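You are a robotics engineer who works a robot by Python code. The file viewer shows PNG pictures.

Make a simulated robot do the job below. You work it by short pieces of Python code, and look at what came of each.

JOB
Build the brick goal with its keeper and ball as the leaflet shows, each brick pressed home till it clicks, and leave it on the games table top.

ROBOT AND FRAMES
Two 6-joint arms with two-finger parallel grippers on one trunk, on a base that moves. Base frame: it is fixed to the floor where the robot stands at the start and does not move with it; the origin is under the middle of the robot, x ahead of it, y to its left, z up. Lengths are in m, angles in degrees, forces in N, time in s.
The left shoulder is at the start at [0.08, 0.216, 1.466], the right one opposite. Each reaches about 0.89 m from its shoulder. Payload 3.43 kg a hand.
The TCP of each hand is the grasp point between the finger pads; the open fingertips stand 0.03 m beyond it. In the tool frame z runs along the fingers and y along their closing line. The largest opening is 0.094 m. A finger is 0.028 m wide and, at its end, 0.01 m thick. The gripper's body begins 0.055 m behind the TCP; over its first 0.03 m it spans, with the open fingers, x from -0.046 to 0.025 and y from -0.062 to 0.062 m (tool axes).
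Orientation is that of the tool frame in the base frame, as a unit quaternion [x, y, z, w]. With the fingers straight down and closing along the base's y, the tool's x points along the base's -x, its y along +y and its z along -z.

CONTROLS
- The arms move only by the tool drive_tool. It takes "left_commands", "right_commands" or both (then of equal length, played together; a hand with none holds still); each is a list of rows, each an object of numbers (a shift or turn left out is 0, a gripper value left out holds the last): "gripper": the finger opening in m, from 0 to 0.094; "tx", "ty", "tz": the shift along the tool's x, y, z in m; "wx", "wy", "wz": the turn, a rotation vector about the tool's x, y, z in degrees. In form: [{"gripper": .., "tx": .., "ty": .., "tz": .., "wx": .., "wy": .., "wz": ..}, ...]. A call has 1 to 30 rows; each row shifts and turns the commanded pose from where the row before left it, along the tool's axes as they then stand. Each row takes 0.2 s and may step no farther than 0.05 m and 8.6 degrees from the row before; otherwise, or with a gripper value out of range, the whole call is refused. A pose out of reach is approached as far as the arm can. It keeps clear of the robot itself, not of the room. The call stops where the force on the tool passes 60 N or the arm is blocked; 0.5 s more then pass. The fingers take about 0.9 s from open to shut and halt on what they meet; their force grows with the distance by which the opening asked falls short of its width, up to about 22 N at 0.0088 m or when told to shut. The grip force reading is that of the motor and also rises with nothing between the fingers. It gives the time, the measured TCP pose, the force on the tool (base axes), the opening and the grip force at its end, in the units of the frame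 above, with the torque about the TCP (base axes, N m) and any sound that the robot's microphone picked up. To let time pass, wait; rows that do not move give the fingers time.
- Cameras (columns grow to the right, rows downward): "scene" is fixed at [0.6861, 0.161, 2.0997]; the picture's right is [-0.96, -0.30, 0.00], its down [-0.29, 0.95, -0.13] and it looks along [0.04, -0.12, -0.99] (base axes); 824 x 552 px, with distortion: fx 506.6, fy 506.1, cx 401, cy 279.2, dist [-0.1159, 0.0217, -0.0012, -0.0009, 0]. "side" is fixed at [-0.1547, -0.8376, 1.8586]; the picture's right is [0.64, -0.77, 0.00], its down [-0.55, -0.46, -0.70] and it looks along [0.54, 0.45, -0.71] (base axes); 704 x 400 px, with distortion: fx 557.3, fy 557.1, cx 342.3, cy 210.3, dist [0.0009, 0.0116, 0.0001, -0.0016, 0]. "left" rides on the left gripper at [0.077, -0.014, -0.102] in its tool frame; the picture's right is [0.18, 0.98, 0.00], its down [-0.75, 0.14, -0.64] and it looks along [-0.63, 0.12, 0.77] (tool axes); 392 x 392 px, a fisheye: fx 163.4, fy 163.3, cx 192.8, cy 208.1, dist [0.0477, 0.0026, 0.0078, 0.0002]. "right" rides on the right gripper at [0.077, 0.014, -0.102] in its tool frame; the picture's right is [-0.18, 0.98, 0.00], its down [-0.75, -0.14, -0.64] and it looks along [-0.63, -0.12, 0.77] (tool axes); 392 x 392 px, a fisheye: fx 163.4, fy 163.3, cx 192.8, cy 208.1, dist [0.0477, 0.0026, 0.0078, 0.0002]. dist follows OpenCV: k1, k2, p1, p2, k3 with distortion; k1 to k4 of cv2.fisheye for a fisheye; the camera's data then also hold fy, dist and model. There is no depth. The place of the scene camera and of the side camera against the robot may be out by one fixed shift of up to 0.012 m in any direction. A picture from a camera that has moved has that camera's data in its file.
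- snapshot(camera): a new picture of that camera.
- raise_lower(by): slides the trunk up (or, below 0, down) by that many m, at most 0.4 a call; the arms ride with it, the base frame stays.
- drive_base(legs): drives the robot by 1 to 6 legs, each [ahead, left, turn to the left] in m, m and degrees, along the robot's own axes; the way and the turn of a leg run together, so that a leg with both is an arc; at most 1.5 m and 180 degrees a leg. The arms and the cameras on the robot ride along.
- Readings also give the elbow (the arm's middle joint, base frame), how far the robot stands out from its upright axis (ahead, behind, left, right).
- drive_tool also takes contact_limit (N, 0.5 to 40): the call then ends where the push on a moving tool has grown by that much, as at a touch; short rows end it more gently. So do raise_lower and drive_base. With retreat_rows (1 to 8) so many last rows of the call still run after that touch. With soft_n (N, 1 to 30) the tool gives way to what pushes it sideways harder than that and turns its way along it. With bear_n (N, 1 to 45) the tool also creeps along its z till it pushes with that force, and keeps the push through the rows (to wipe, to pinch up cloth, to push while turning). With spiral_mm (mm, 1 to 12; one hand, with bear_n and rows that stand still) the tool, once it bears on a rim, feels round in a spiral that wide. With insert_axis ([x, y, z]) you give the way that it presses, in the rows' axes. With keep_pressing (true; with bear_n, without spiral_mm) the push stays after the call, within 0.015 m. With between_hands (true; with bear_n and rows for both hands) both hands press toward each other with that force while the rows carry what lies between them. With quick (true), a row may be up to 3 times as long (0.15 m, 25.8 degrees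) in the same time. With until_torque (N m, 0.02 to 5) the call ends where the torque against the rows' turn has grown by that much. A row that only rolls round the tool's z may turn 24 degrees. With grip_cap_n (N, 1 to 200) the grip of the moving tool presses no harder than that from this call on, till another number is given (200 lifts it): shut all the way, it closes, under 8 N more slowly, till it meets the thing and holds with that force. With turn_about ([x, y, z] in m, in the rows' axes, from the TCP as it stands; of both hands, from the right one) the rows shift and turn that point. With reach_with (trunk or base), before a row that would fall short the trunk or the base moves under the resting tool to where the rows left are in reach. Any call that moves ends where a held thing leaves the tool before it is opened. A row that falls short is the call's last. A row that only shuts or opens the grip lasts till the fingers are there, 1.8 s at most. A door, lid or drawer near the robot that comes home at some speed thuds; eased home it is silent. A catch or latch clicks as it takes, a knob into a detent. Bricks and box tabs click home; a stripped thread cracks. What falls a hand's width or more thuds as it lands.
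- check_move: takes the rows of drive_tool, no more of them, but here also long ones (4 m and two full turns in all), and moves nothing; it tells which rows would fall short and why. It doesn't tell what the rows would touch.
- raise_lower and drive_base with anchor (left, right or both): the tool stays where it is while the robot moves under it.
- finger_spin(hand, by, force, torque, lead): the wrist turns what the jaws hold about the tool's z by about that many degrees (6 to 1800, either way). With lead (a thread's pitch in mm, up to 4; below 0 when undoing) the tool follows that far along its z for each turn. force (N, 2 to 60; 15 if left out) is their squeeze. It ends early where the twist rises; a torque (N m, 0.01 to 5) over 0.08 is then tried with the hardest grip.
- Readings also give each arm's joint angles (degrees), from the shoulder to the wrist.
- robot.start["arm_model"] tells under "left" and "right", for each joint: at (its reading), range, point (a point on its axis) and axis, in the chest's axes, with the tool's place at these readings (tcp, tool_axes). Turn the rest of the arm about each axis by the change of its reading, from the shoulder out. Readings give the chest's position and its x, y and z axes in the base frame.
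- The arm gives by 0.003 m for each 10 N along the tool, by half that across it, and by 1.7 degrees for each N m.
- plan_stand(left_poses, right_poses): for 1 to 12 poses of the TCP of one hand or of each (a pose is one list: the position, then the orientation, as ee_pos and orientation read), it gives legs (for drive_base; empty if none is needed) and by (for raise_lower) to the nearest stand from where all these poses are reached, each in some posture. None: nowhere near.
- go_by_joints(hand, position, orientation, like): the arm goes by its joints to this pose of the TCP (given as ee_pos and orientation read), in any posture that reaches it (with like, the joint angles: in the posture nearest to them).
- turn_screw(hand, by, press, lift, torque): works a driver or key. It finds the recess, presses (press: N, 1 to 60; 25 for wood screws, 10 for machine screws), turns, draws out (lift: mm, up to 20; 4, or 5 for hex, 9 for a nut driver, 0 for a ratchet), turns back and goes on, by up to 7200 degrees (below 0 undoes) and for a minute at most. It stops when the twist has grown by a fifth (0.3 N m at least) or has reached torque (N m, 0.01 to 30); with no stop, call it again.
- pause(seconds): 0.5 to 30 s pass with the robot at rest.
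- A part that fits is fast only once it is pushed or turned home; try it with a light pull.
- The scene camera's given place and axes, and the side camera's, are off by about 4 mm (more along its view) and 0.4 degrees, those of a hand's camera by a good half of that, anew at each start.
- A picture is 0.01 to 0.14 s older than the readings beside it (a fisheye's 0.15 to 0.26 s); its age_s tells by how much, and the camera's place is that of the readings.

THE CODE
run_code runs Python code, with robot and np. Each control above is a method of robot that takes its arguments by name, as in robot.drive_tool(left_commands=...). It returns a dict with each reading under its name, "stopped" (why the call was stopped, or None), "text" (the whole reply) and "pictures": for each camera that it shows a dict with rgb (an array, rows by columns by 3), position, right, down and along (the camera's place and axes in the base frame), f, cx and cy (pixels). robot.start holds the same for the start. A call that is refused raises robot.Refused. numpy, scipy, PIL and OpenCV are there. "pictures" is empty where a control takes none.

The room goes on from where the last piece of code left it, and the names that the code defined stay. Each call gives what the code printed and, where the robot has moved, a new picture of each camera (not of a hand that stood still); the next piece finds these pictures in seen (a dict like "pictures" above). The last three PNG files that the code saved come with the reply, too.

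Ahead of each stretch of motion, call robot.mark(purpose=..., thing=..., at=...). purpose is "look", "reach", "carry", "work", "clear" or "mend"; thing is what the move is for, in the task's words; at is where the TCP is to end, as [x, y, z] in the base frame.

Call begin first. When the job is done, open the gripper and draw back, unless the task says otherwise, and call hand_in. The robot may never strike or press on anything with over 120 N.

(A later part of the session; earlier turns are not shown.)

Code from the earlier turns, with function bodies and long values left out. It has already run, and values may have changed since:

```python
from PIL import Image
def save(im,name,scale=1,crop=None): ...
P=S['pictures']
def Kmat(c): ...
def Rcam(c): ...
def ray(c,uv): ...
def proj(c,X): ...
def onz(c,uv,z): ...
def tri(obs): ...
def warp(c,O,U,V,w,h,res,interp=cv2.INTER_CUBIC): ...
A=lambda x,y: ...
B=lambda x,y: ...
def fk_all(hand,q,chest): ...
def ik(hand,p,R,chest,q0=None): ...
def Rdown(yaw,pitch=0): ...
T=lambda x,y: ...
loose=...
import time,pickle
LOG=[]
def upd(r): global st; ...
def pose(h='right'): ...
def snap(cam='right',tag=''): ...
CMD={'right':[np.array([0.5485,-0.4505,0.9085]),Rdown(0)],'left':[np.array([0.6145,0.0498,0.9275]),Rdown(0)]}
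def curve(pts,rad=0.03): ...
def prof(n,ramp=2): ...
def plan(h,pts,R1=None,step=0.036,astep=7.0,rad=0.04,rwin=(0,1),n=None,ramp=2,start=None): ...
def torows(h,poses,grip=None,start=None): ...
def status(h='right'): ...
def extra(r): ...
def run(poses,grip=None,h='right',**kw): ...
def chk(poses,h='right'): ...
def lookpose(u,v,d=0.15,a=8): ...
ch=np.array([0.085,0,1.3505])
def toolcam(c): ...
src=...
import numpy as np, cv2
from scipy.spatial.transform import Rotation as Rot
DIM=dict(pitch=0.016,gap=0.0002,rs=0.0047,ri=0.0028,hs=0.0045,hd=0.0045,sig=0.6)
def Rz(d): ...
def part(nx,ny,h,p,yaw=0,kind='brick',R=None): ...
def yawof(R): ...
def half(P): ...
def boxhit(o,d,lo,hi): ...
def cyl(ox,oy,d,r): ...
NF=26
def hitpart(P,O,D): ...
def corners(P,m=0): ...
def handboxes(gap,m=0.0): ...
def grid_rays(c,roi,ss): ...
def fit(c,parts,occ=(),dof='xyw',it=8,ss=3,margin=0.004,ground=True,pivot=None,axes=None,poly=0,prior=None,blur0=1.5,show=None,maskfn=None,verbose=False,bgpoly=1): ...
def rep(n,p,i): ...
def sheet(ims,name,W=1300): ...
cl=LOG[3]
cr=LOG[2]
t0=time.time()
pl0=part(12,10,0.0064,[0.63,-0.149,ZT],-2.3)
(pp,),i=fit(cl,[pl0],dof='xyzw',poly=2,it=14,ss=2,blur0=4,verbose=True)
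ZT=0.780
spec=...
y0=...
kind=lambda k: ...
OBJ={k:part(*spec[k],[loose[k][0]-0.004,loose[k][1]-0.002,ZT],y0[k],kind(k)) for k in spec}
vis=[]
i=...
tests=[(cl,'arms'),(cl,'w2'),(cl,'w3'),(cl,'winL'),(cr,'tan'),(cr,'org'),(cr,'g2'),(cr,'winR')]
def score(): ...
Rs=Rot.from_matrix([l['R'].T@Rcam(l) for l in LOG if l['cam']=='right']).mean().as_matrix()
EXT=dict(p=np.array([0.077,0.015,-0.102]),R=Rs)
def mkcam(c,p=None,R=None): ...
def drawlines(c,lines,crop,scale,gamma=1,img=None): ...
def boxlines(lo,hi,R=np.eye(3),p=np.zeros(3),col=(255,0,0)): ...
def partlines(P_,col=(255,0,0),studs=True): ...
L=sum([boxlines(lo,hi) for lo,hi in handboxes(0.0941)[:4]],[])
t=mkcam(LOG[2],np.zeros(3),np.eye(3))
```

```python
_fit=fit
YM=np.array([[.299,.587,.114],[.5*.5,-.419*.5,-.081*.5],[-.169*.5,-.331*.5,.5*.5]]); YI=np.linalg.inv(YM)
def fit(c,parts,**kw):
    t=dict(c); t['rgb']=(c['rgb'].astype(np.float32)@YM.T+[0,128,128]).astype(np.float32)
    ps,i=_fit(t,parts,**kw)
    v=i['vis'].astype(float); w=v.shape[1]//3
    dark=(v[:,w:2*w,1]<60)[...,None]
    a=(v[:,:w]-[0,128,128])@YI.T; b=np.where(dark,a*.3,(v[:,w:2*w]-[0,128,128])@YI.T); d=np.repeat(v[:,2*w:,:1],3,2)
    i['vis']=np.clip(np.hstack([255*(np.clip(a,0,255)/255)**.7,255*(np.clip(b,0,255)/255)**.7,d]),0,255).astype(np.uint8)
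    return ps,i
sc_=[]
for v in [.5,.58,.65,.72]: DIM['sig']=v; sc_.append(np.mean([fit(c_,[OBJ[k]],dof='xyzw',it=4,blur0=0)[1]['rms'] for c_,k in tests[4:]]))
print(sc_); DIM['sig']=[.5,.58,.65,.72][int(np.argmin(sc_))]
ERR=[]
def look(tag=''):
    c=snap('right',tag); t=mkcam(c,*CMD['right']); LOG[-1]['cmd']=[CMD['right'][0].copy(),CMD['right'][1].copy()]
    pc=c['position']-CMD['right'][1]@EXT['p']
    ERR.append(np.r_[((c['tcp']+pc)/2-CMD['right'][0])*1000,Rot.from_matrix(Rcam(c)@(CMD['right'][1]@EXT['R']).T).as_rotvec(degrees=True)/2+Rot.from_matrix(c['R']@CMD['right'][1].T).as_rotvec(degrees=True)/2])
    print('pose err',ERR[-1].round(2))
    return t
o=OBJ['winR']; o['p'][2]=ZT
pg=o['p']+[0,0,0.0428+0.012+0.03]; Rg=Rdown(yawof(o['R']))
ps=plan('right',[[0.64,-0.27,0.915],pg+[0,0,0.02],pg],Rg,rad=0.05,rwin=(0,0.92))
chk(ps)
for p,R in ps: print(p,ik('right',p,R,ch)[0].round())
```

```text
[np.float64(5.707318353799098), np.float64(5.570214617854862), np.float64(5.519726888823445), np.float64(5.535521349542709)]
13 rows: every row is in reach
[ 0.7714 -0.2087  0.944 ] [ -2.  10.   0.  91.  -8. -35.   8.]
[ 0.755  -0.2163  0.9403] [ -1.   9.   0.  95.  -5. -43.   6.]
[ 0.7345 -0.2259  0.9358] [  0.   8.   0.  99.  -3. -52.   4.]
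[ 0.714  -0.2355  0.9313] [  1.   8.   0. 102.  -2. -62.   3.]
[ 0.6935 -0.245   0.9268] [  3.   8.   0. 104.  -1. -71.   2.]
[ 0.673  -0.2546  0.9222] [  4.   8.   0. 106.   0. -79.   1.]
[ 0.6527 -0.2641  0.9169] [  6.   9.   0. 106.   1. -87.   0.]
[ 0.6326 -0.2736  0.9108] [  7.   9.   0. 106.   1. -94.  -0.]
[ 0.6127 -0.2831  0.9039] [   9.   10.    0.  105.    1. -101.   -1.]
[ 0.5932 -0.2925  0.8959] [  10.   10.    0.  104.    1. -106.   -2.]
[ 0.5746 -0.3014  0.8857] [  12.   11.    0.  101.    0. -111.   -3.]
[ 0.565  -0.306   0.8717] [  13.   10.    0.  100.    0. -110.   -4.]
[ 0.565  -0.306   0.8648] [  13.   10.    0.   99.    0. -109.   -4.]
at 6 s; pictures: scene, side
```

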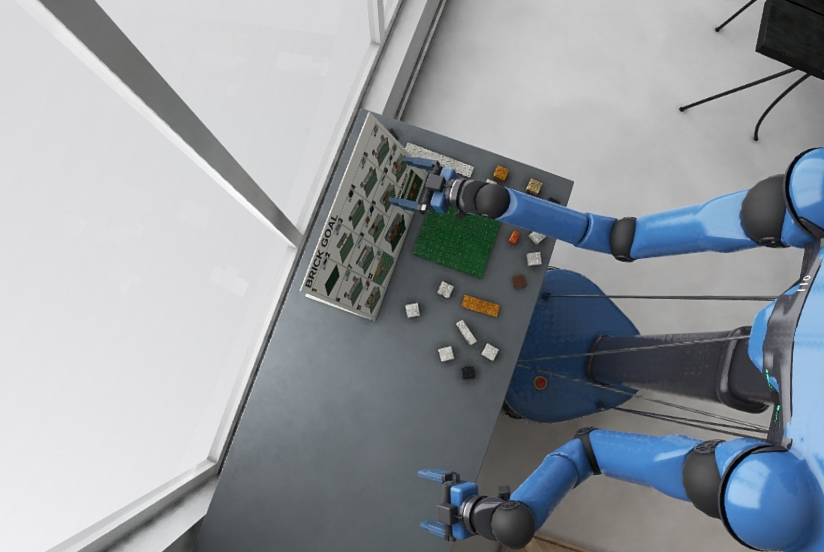

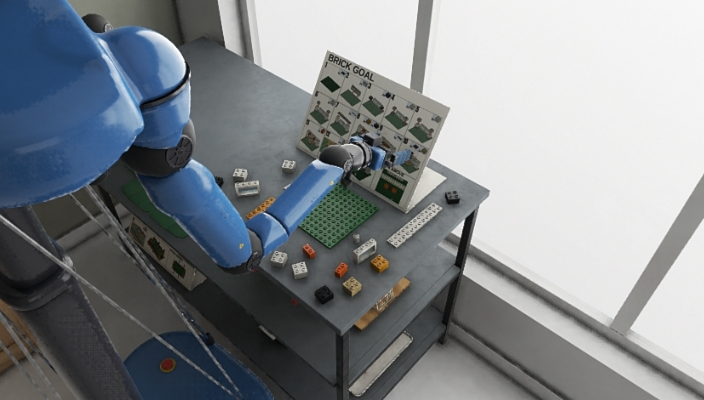

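```python
robot.mark(purpose='reach',thing='first window brick (goal net)',at=(o['p']+[0,0,0.038]).tolist())
r=run(ps,grip={2:0.030})
c=look('pre winR')
PL=part(12,10,0.0064,[0.625,-0.151,ZT],-3.3)
(pp,),i=fit(c,[PL],occ=[OBJ['winR'],OBJ['ball']],dof='xyzw',poly=2,it=12,ss=2,blur0=2.5); rep('plate',pp,i); v0=i['vis']
(pp6,),i=fit(c,[pp],occ=[OBJ['winR'],OBJ['ball']],dof='xyzuvw',poly=2,it=6,ss=2,blur0=0); rep('plate6',pp6,i)
vis=[]
for k in ['winR','org','tan','g2','g1','ball']:
    (p,),i=fit(c,[OBJ[k]],dof='xyw' if k!='ball' else 'xy',it=12,blur0=2.5); (p,),i=fit(c,[p],dof='xyzw' if k!='ball' else 'xy',it=6,blur0=0); rep(k,p,i); vis.append(i['vis'])
sheet(vis[:3],'a.png',800); sheet([v0],'b.png',1300)
```

```text
>> right joints allow a turn about the tool's z of: [170.0, -160.0]
t=9.6 pos [ 0.5652 -0.3055  0.8633] err mm [ 0.2  0.5 -1.5] deg [0.01 0.11 0.05] F [1.1, -0.1, 0.3] T [-0.02, 0.01, 0.01] gap 0.0297 grip 0.0 q [12.5, 9.8, 0.0, 99.3, 0.0, -109.2, -4.0] chest [0.0862, 0.0002, 1.3503]
pose err [ 0.83  0.49 -0.7   0.06  0.06  0.14]
plate p [ 627.34 -151.23  779.9 ] yaw -3.1 tilt [0. 0.] res 4.19 sd [0.05 0.06 0.09 0.03] last 0.0
plate6 p [ 627.27 -151.34  779.98] yaw -3.12 tilt [0.01 0.15] res 4.18 sd [0.07 0.08 0.1  0.06 0.06 0.03] last 0.01
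winR p [ 563.96 -305.25  791.48] yaw -5.74 tilt [0. 0.] res 4.65 sd [1.   0.23 1.71 0.32] last 1.44
org p [ 563.65 -354.69  779.79] yaw -7.2 tilt [0. 0.] res 4.04 sd [0.32 0.38 0.84 0.31] last 0.04
tan p [ 467.89 -345.41  781.54] yaw -6.6 tilt [0. 0.] res 4.65 sd [0.07 0.16 0.39 0.16] last 0.04
g2 p [ 488.32 -294.57  782.82] yaw 5.46 tilt [0. 0.] res 4.1 sd [0.06 0.1  0.89 0.35] last 0.03
g1 p [ 482.83 -195.14  779.82] yaw 78.09 tilt [0. 0.] res 4.06 sd [0.07 0.44 0.84 0.31] last 0.04
ball p [ 591.88 -258.88  780.  ] yaw 0.0 tilt [0. 0.] res 2.86 sd [0.07 0.05] last 0.01
at 10 s; pictures: scene, right, side, a.png, b.png
```

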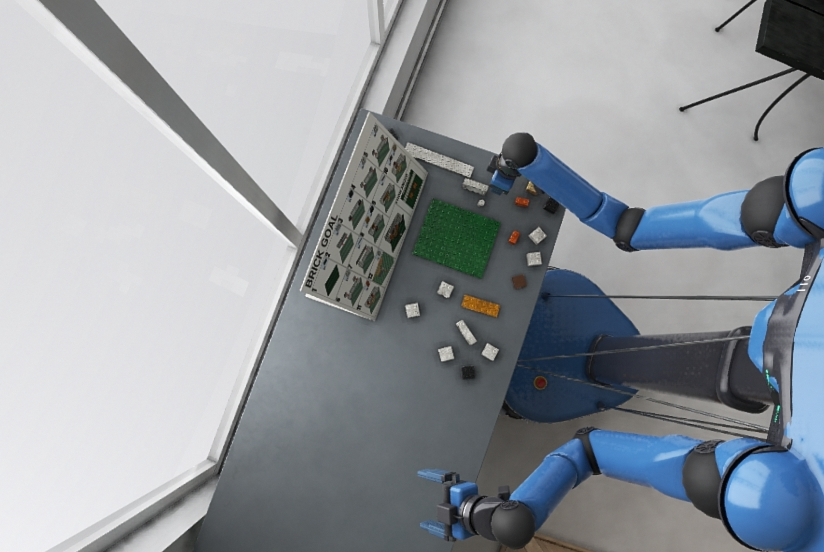

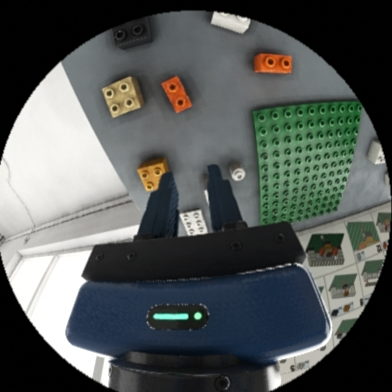

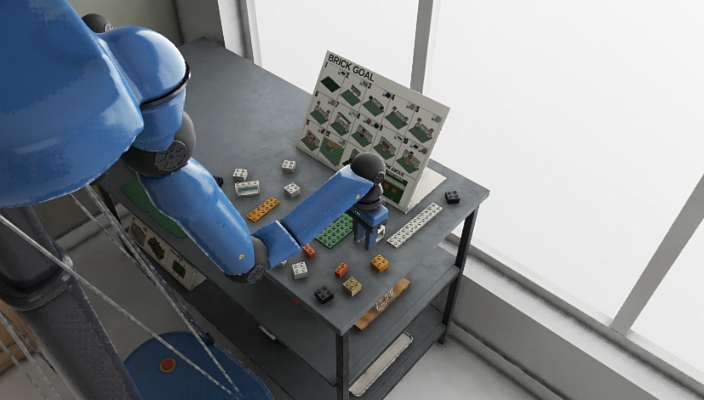

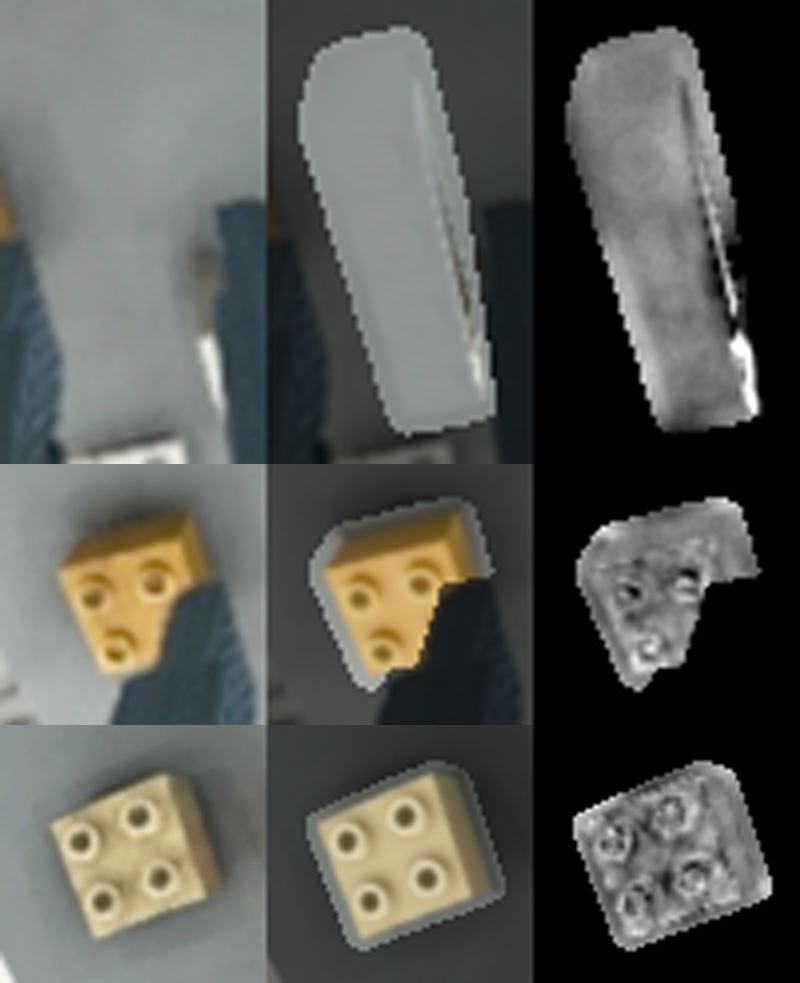

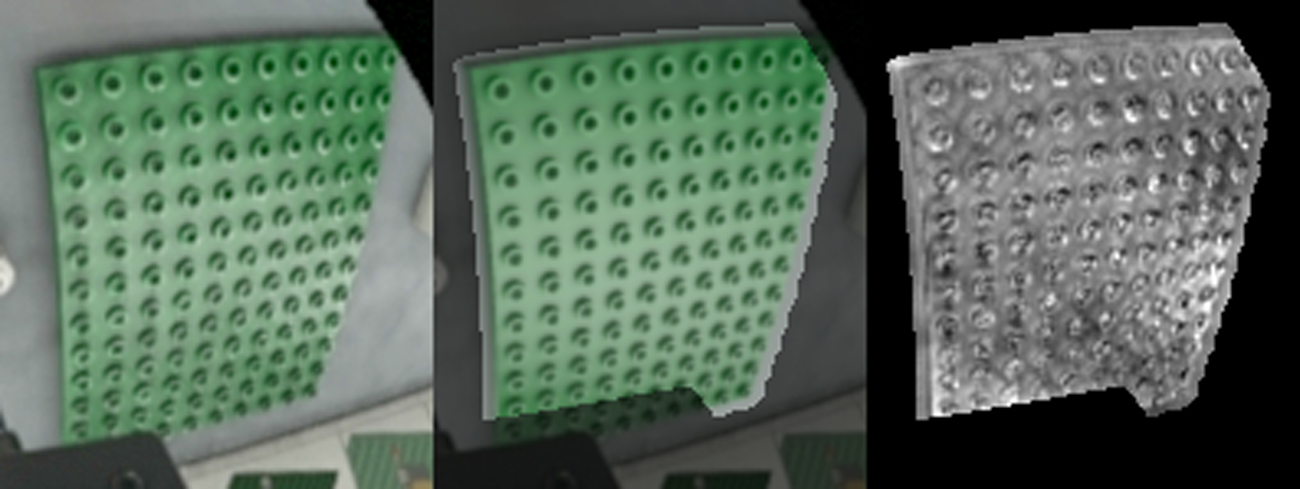

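```python
s1=snap('scene'); s2=snap('side')
a=warp(s1,[0.78,-0.15,0.8],[0,-1,0],[-1,0,0],700,950,0.0004); b=warp(P['scene'],[0.78,-0.15,0.8],[0,-1,0],[-1,0,0],700,950,0.0004)
Image.fromarray(np.hstack([b,a])).save('a.png')
save(s2['rgb'],'b.png',9,(325,190,455,290))
save(c['rgb'],'c.png',9,(130,140,270,250))
```

```text
at 10 s; pictures: a.png, b.png, c.png
```

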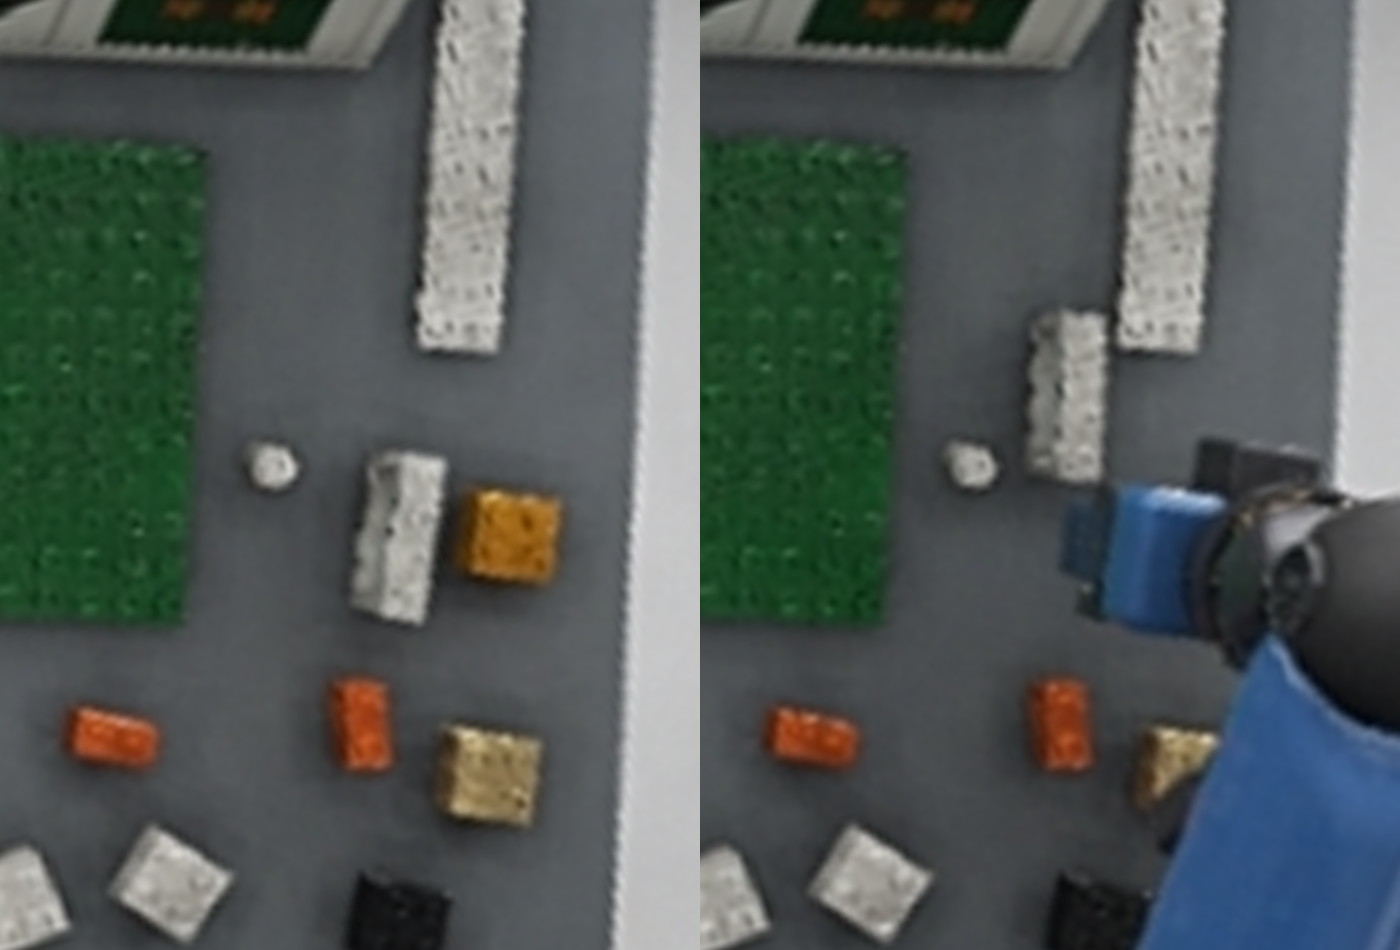

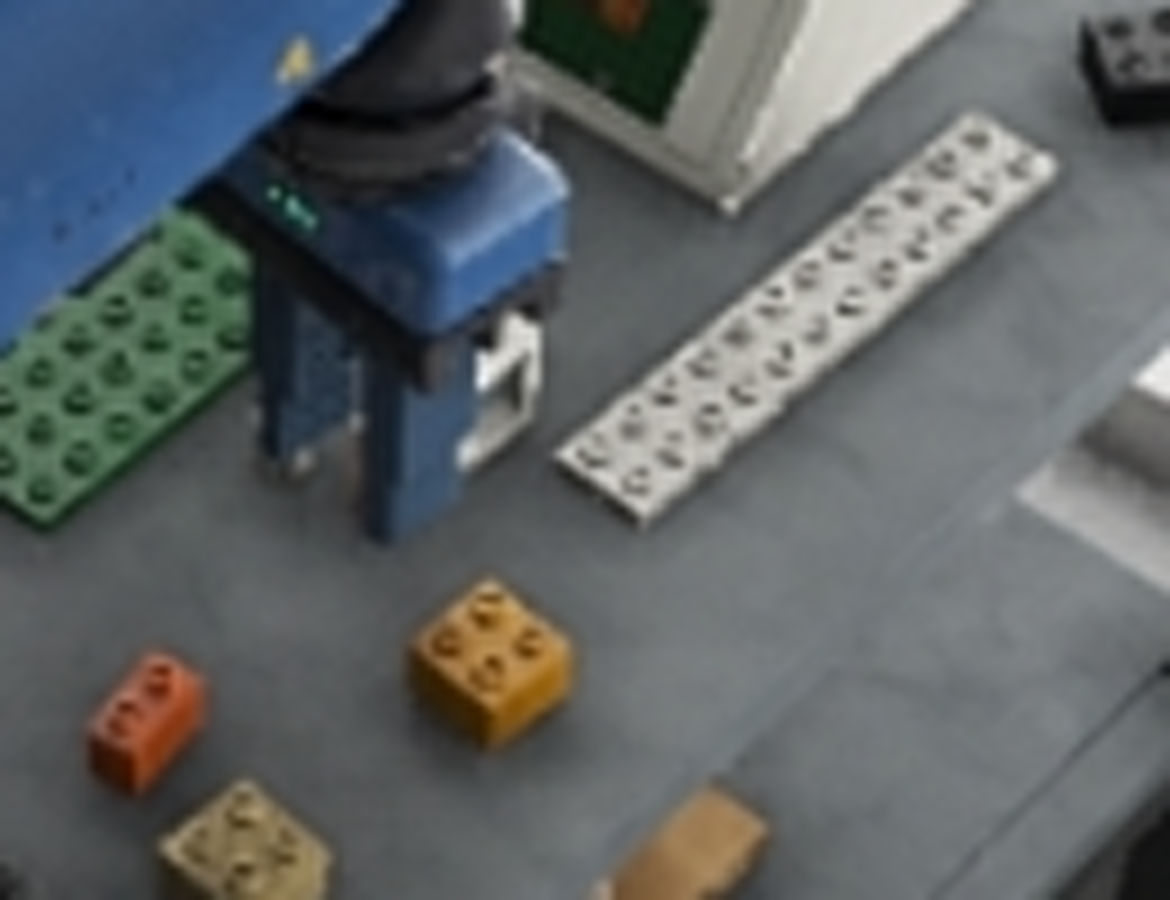

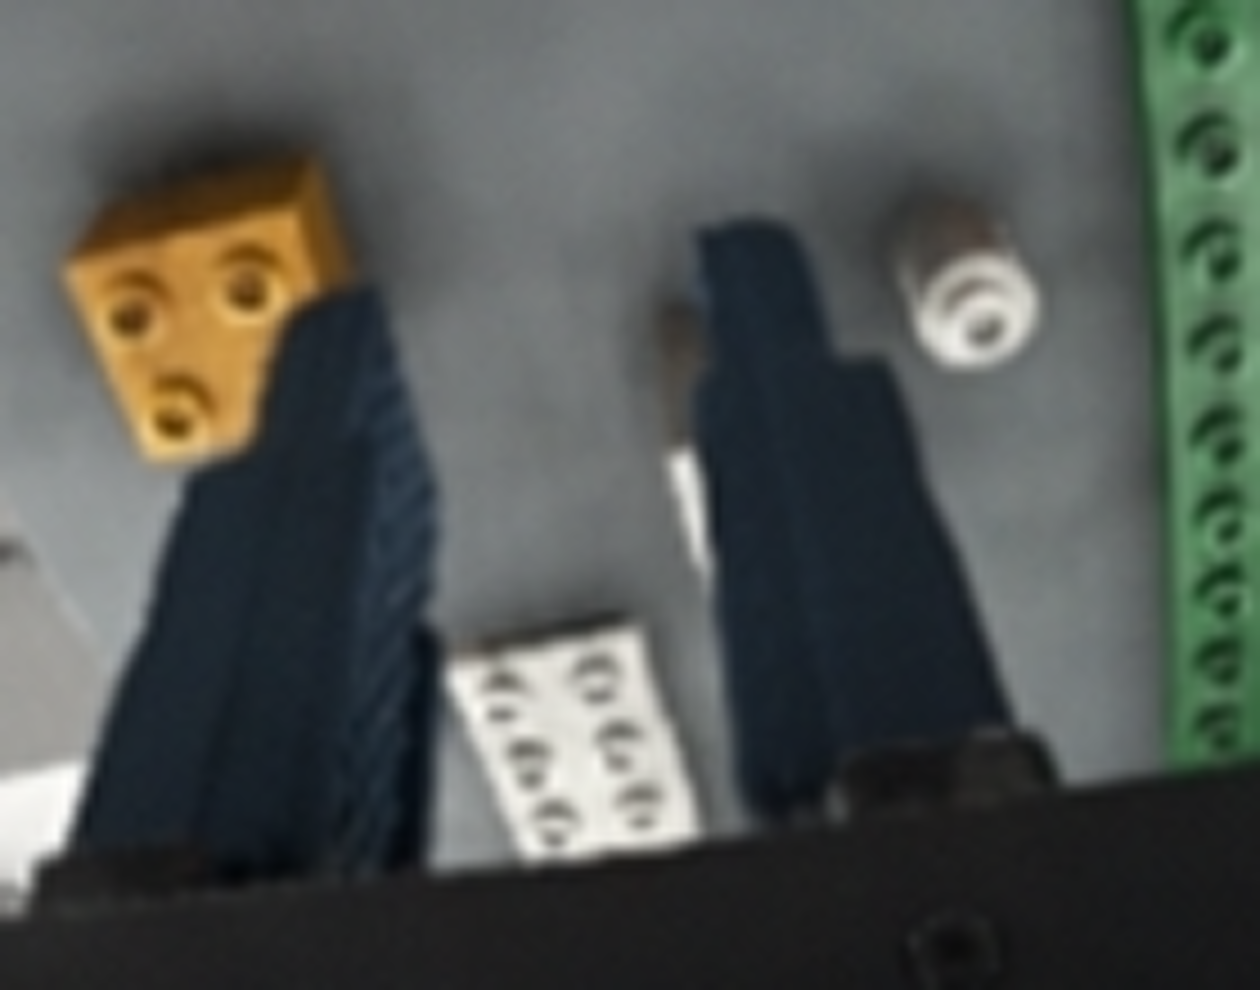

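```python
o=OBJ['winR']
(a,),i=fit(P['scene'],[o],dof='xyw',it=14,blur0=1.5); rep('old',a,i)
n=dict(a); n['p']=a['p']+[0.0555,0.013,0]; n['R']=Rz(-4)
(b,),i=fit(s1,[n],dof='xyw',it=14,blur0=1.0); rep('new',b,i)
SOFF=o['p']-a['p']; print(SOFF)
o['p']=b['p']+SOFF; o['R']=Rz(yawof(b['R'])+0.5*(yawof(o['R'])-yawof(a['R']))); print(o['p'],yawof(o['R']))
if np.linalg.norm(o['p'][:2]-[0.6205,-0.293])<0.004:
    robot.mark(purpose='reach',thing='first window brick (goal net), at its new place',at=(o['p']+[0,0,0.038]).tolist())
    pg=o['p']+[0,0,0.0428+0.012+0.03]
    r=run(plan('right',[pg],Rdown(yawof(o['R']))))
    c=look('pre winR 2')
    (pp,),i=fit(c,[pp],occ=[OBJ['winR'],OBJ['ball']],dof='xyzw',poly=2,it=8,ss=2,blur0=1.5); rep('plate',pp,i)
    (p,),i=fit(c,[o],dof='xyw',it=12,blur0=2.5); rep('win',p,i); (p2,),i=fit(c,[p],dof='xyzw',it=6,blur0=0); rep('win',p2,i)
    sheet([i['vis']],'a.png',900)
```

```text
old p [ 566.6  -308.64  780.  ] yaw -8.54 tilt [0. 0.] res 6.09 sd [0.33 0.28 0.64] last 0.14
new p [ 621.5 -296.2  780. ] yaw -1.8 tilt [0. 0.] res 5.56 sd [0.36 0.31 0.66] last 0.04
[-0.0016  0.0026  0.    ]
[ 0.6199 -0.2936  0.78  ] -1.8546268163001707
  >> right joints allow a turn about the tool's z of: [180.0, -160.0]
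t=10.5 pos [ 0.6199 -0.2929  0.8647] err mm [ 0.   0.7 -0.1] deg [ 0.    0.23 -0.09] F [0.0, -0.6, -0.1] T [0.0, -0.01, 0.04] gap 0.0297 grip 0.0 q [9.4, 17.9, 0.0, 88.2, -0.1, -106.3, -7.5] chest [0.0847, 0.0002, 1.3505]
pose err [ 0.54  1.07 -0.05  0.05  0.15 -0.06]
plate p [ 625.61 -151.24  780.42] yaw -2.84 tilt [0. 0.] res 3.72 sd [0.03 0.05 0.07 0.02] last 0.0
win p [ 620.34 -295.15  780.  ] yaw -3.74 tilt [0. 0.] res 8.16 sd [0.16 0.09 0.26] last 0.02
win p [ 618.49 -294.6   783.67] yaw -3.77 tilt [0. 0.] res 7.71 sd [0.36 0.12 0.71 0.26] last 0.13
at 11 s; pictures: scene, right, side, a.png
```

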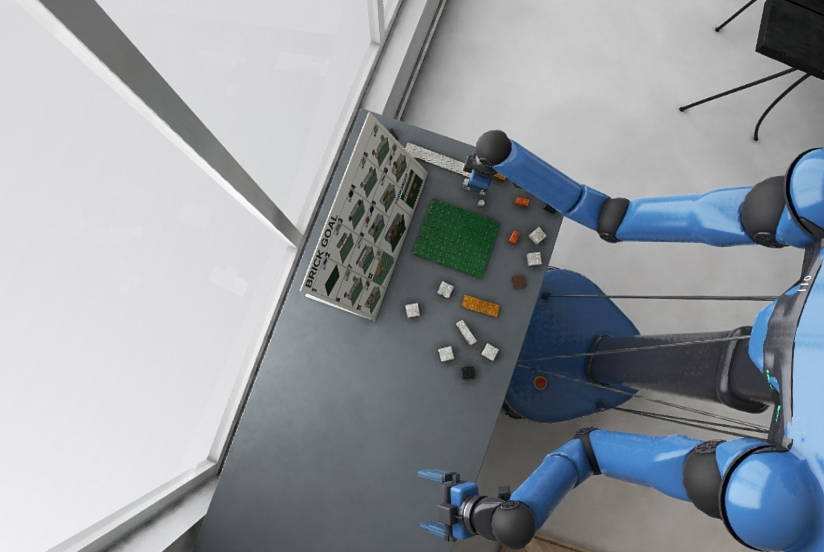

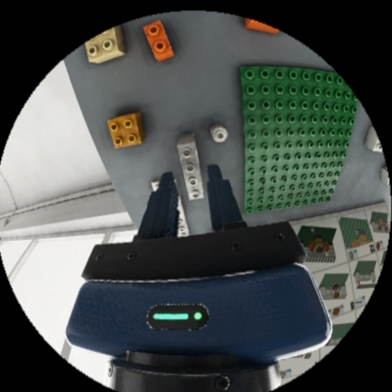

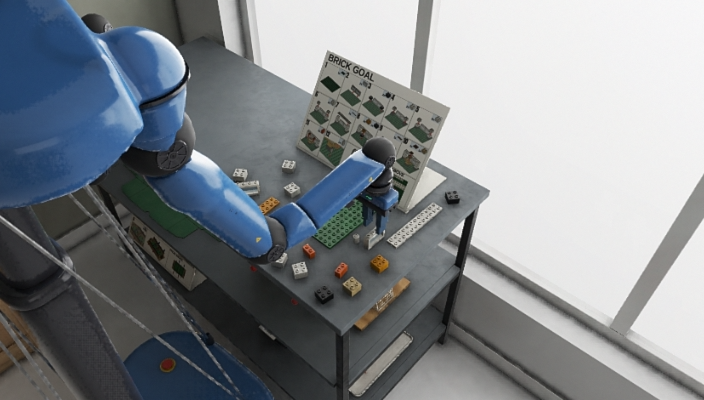

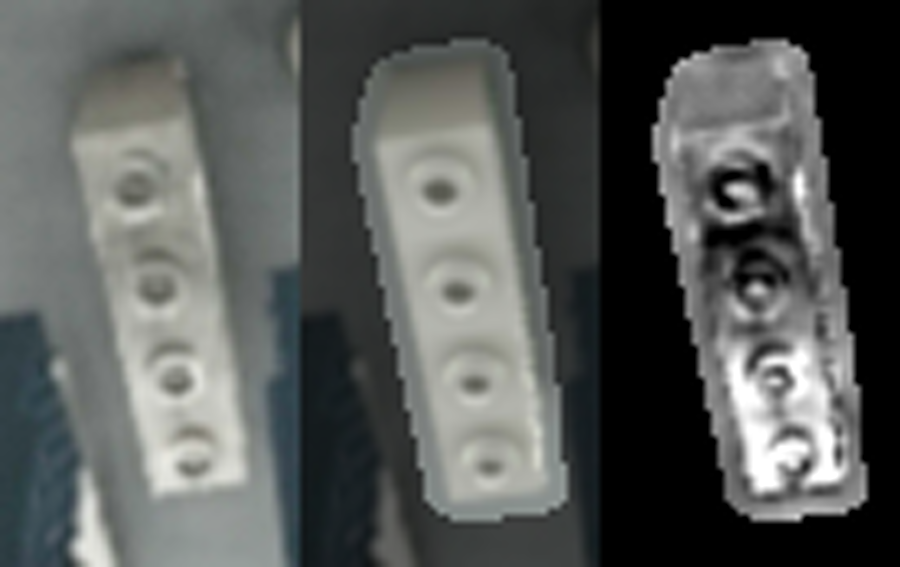

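```python
o['p'][2]=pp['p'][2]
(p,),i=fit(c,[o],dof='xyw',it=12,blur0=2.0,poly=2); rep('win',p,i); (p2,),i2=fit(c,[p],dof='xyzw',it=6,blur0=0,poly=2); rep('win',p2,i2)
v=[i['vis']]
OBJ['winR']=p
def grasp(p,tip,yaw=None,off=(0,0),g=0.0):
    yaw=yawof(p['R']) if yaw is None else yaw
    R=Rdown(yaw); tgt=p['p']+[0,0,tip+0.03]+R@[off[0],off[1],0]
    p0=CMD['right'][0]; via=np.r_[tgt[:2],p0[2]-0.008]
    ps=plan('right',[via,tgt],R,step=0.016,rad=0.006,rwin=(0,0.3)); n=len(ps)
    return run(ps+[ps[-1]],grip={n:g})
r=grasp(p,0.010)
c=look('grasp winR')
(pp,),i=fit(c,[pp],occ=[OBJ['winR'],OBJ['ball']],dof='xyzw',poly=2,it=8,ss=2,blur0=1.5); rep('plate',pp,i)
p['p'][2]=pp['p'][2]
(q,),i=fit(c,[p],dof='xyw',it=12,blur0=1.5,poly=2); rep('win',q,i); v.append(i['vis'])
(q2,),i=fit(c,[q],dof='xyzw',it=8,blur0=0,poly=2); rep('win',q2,i)
def intool(q,c): return c['R'].T@(q['p']-c['tcp']),c['R'].T@q['R']
print(intool(q,c)[0]*1000, yawof(q['R'])-yawof(c['R']@np.diag([-1,1,-1])))
sheet(v,'a.png',800)
```

```text
win p [ 618.77 -294.85  780.42] yaw -2.67 tilt [0. 0.] res 3.77 sd [0.07 0.06 0.14] last 0.01
win p [ 618.21 -294.71  781.41] yaw -2.68 tilt [0. 0.] res 3.74 sd [0.24 0.08 0.41 0.14] last 0.0
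  >> right joints allow a turn about the tool's z of: [180.0, -160.0]
t=12.6 pos [ 0.6188 -0.2939  0.819 ] err mm [ 0.   0.9 -1.4] deg [-0.23  0.12  0.15] F [0.1, -1.1, 0.2] T [0.01, 0.04, -0.01] gap 0.019 grip 22.2 q [9.8, 17.2, 0.0, 81.2, -0.1, -98.5, -7.3] chest [0.0847, 0.0003, 1.3493]
pose err [ 0.34  0.22 -1.27 -0.11  0.15  0.23]
plate p [ 626.35 -150.05  780.68] yaw -3.17 tilt [0. 0.] res 4.44 sd [0.03 0.04 0.05 0.02] last 0.0
win p [ 619.4  -295.02  780.68] yaw -3.29 tilt [0. 0.] res 4.44 sd [0.08 0.06 0.14] last 0.0
win p [ 618.92 -294.9   781.3 ] yaw -3.28 tilt [0. 0.] res 4.45 sd [0.27 0.09 0.34 0.14] last 0.01
[-0.6369 -0.1462 39.742 ] -0.6214896331912958
at 13 s; pictures: scene, right, side, a.png
```

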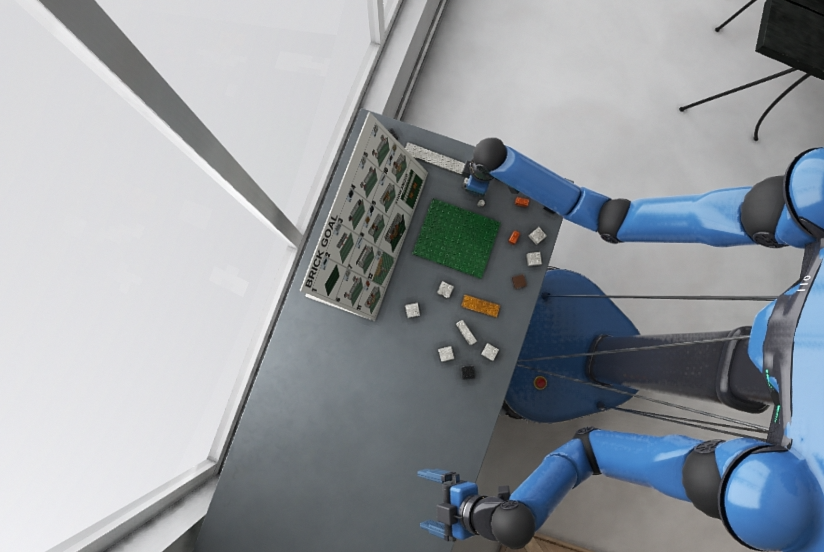

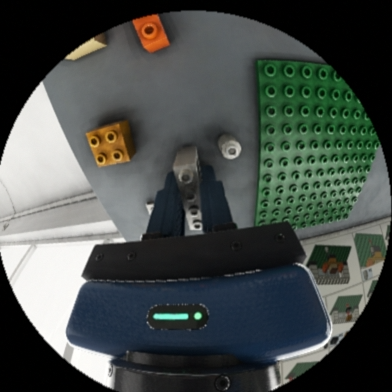

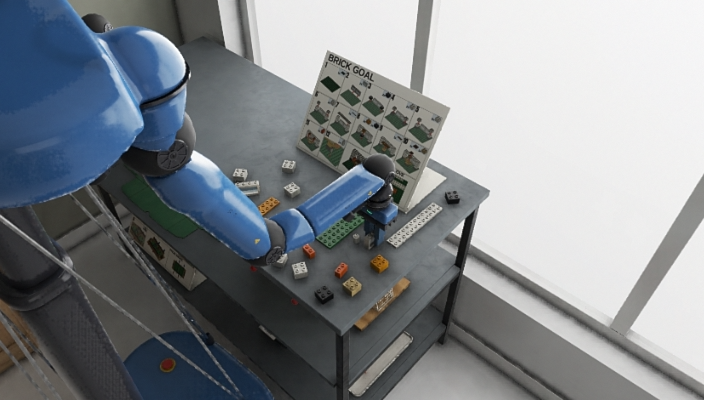

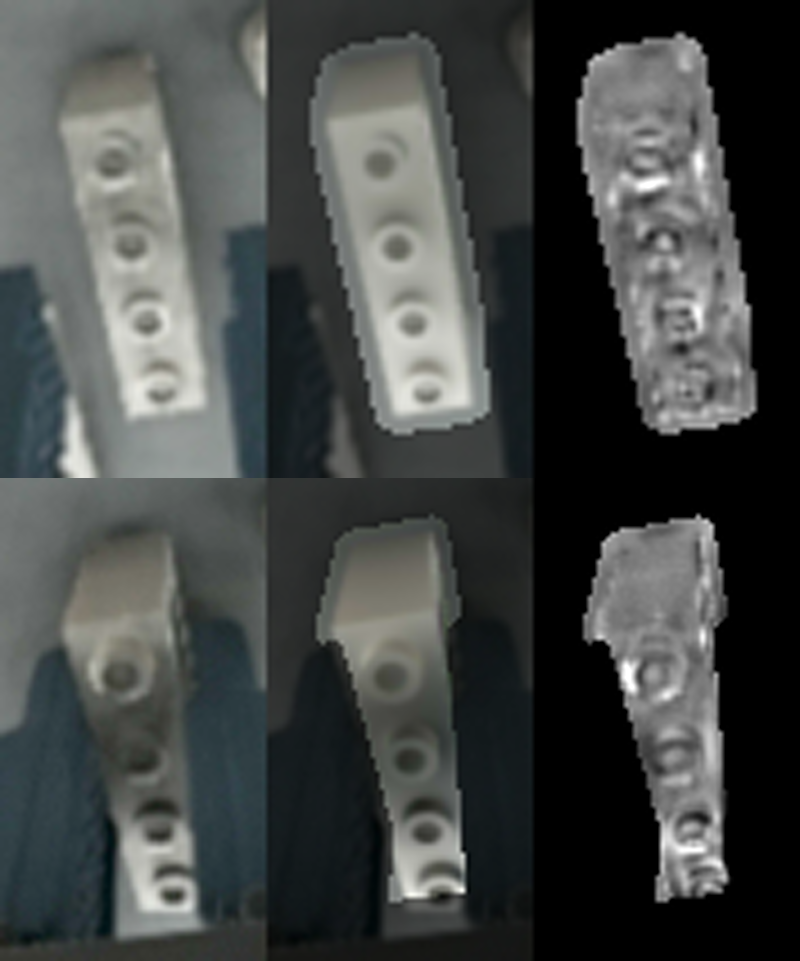

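```python
print(r['text'])
L=sum([boxlines(lo,hi,c['R'],c['tcp']) for lo,hi in handboxes(0.016)[:4]],[])+partlines(q,(0,255,0))
Image.fromarray(np.hstack([drawlines(c,[],(140,135,240,245),7,.55),drawlines(c,L,(140,135,240,245),7,.55)])).save('a.png')
c2=look('again'); print(np.abs(c2['rgb'].astype(int)-c['rgb']).mean())
Image.fromarray(drawlines(c2,[],(140,135,240,245),10,.55)).save('b.png')
```

```text
time: 12.6
left_ee_pos: [0.5296, 0.4398, 1.0501]
left_orientation: [-0.163, 0.932, 0.058, 0.318]
left_contact_force: [-1.1, 0.1, 0.3]
left_torque: [0.03, -0.01, -0.02]
left_finger_gap: 0.0943
left_gripper_force: 0.1
left_joint angles: [36.3, 5.7, 0.0, 134.1, 10.0, -102.7, -11.0]
left_elbow: [0.2243, 0.2588, 0.9932]
right_ee_pos: [0.6188, -0.2939, 0.819]
right_orientation: [0.022, 1.0, -0.002, -0.001]
right_contact_force: [0.1, -1.1, 0.2]
right_torque: [0.01, 0.04, -0.01]
right_finger_gap: 0.019
right_gripper_force: 22.2
right_joint angles: [9.8, 17.2, 0.0, 81.2, -0.1, -98.5, -7.3]
right_elbow: [0.3055, -0.2379, 1.0119]
right joints allow a turn about the tool's z of: [180.0, -160.0]
trunk travel left (down, up): [-0.682, 0.158]
robot x, y, heading: [0.0838, -0.0004, 0.2]
stands out: [0.582, 0.378, 0.505, 0.343]
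chest position: [0.0847, 0.0003, 1.3493]
chest axes: [[1.0, -0.0011, -0.0002], [0.0011, 1.0, 0.0], [0.0002, 0.0, 1.0]]
pose err [ 0.34  0.22 -1.27 -0.11  0.15  0.23]
2.4635807128974037
at 13 s; pictures: a.png, b.png
```

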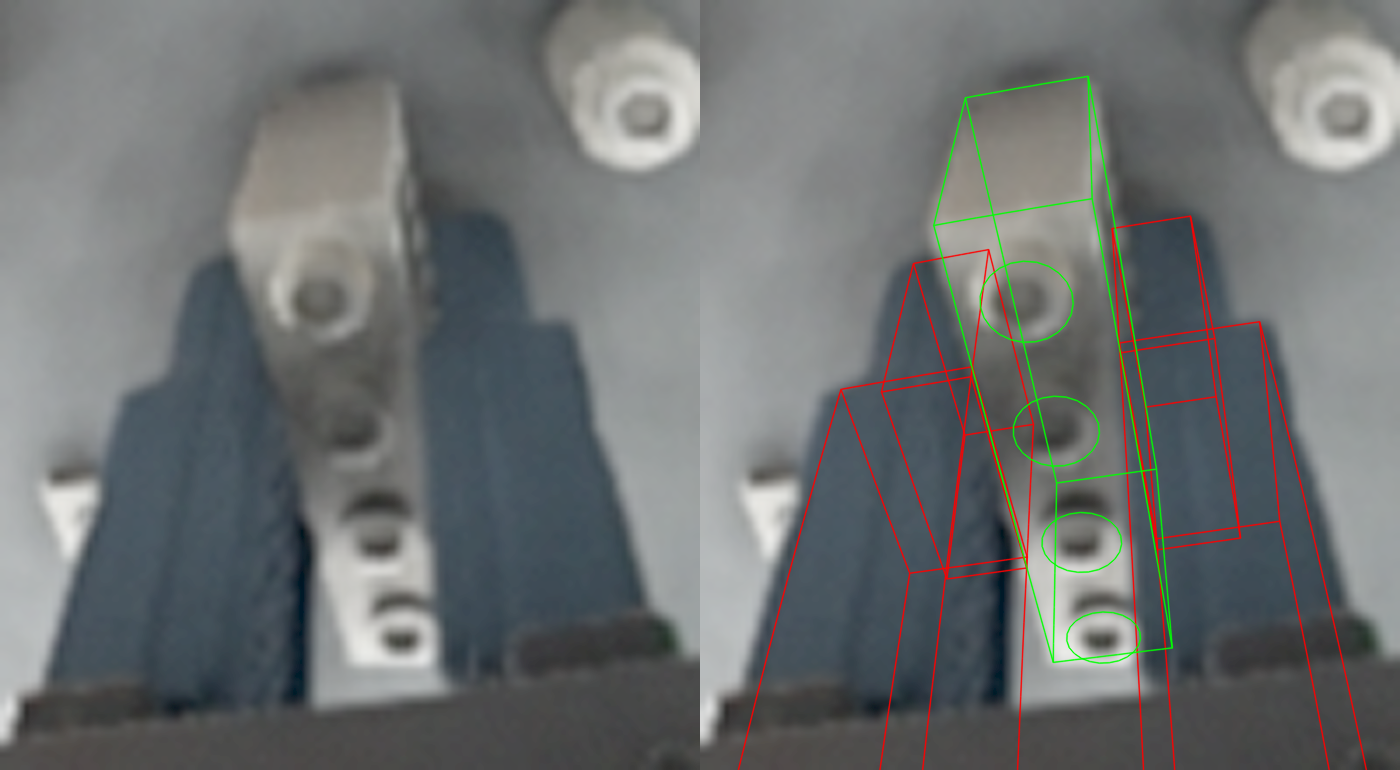

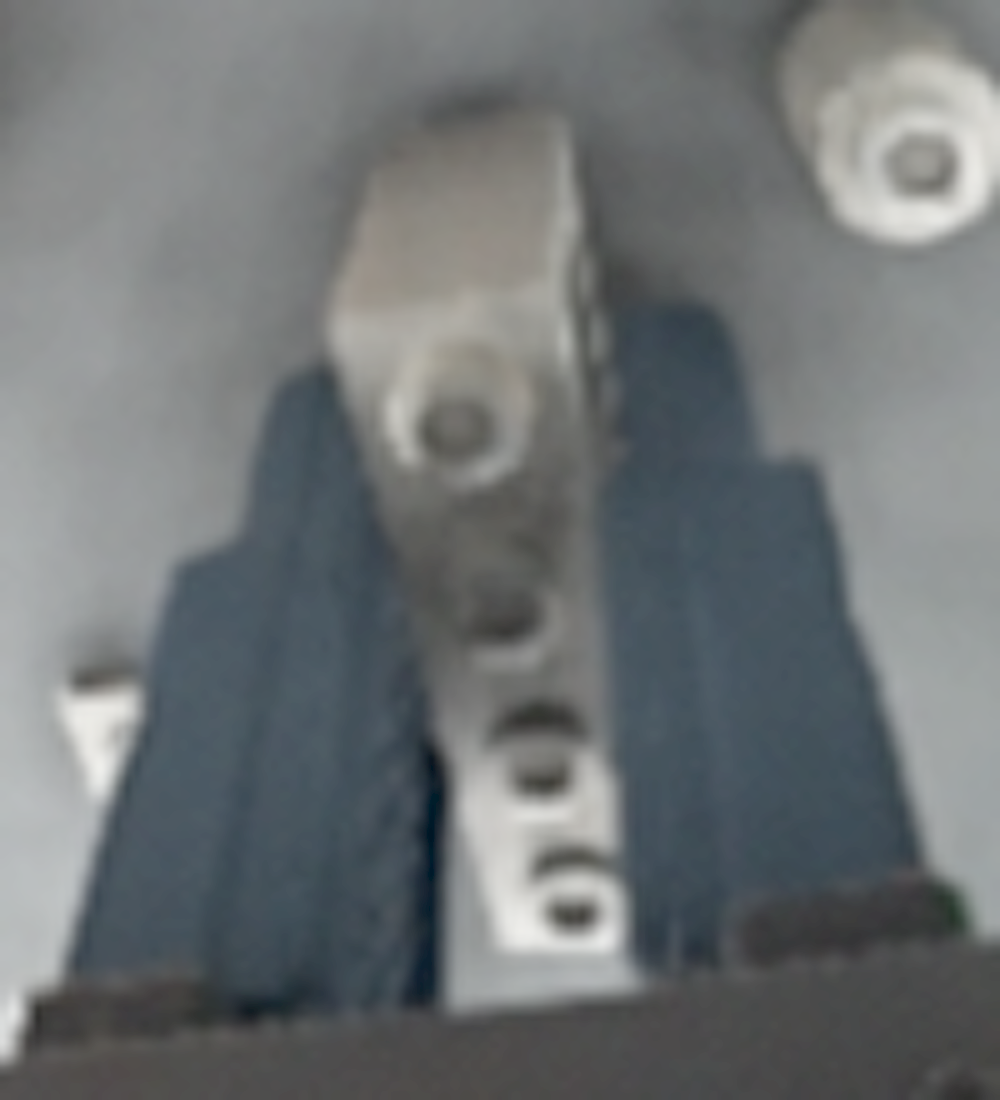

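```python
def handboxes(gap,m=0.0):
    B=[]
    for s in(-1,1):
        for i0,th,z0,z1 in((0,0.010,0.0,0.030),(-0.0016,0.015,-0.06,0.002)):
            y=sorted([s*(gap/2+i0-m),s*(gap/2+th+m)])
            B.append((np.array([-0.014-m,y[0],z0]),np.array([0.014+m,y[1],z1+m])))
    B.append((np.array([-0.046,-0.066,-0.095]),np.array([0.025+m,0.066,-0.053+m])))
    return B
robot.mark(purpose='mend',thing='first window brick: grip on the flat finger tips',at=(CMD['right'][0]+[0,0,0.0045]).tolist())
p0,R0=CMD['right']; p1=p0+[0.0005,0,0.0045]
r=run([(p0,R0),(p1,R0),(p1,R0)],grip={0:0.025,2:0.0})
c=look('regrasp winR')
(pp,),i=fit(c,[pp],occ=[OBJ['winR'],OBJ['ball']],dof='xyzw',poly=2,it=8,ss=2,blur0=1.5); rep('plate',pp,i)
q['p'][2]=pp['p'][2]
(q,),i=fit(c,[q],dof='xyw',it=12,blur0=1.5,poly=2); rep('win',q,i); v=[i['vis']]
(q2,),i=fit(c,[q],dof='xyzuw',it=8,blur0=0,poly=2); rep('win',q2,i)
print(intool(q,c)[0]*1000, yawof(q['R'])-yawof(c['R']@np.diag([-1,1,-1])))
sheet(v,'a.png',800)
```

```text
>> right joints allow a turn about the tool's z of: [180.0, -160.0]
t=14.0 pos [ 0.6195 -0.2939  0.8234] err mm [ 0.2  0.9 -1.5] deg [-0.23  0.12  0.15] F [-0.5, 0.6, 1.0] T [-0.02, -0.02, 0.0] gap 0.0146 grip 22.1 q [9.7, 17.3, 0.0, 81.8, -0.1, -99.3, -7.3] chest [0.0847, 0.0003, 1.3493]
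pose err [ 1.29  0.57 -0.87 -0.12  0.16  0.21]
plate p [ 626.63 -150.19  780.65] yaw -3.18 tilt [0. 0.] res 5.04 sd [0.03 0.04 0.05 0.02] last 0.0
win p [ 619.78 -295.34  780.65] yaw -2.84 tilt [0. 0.] res 3.34 sd [0.07 0.08 0.16] last 0.0
win p [ 618.95 -293.35  781.95] yaw -2.71 tilt [-0.   -2.73] res 3.34 sd [0.23 0.39 0.31 0.51 0.19] last 0.14
[-0.5356 -0.4643 44.2746] -0.17626792444825057
at 14 s; pictures: scene, right, side, a.png
```

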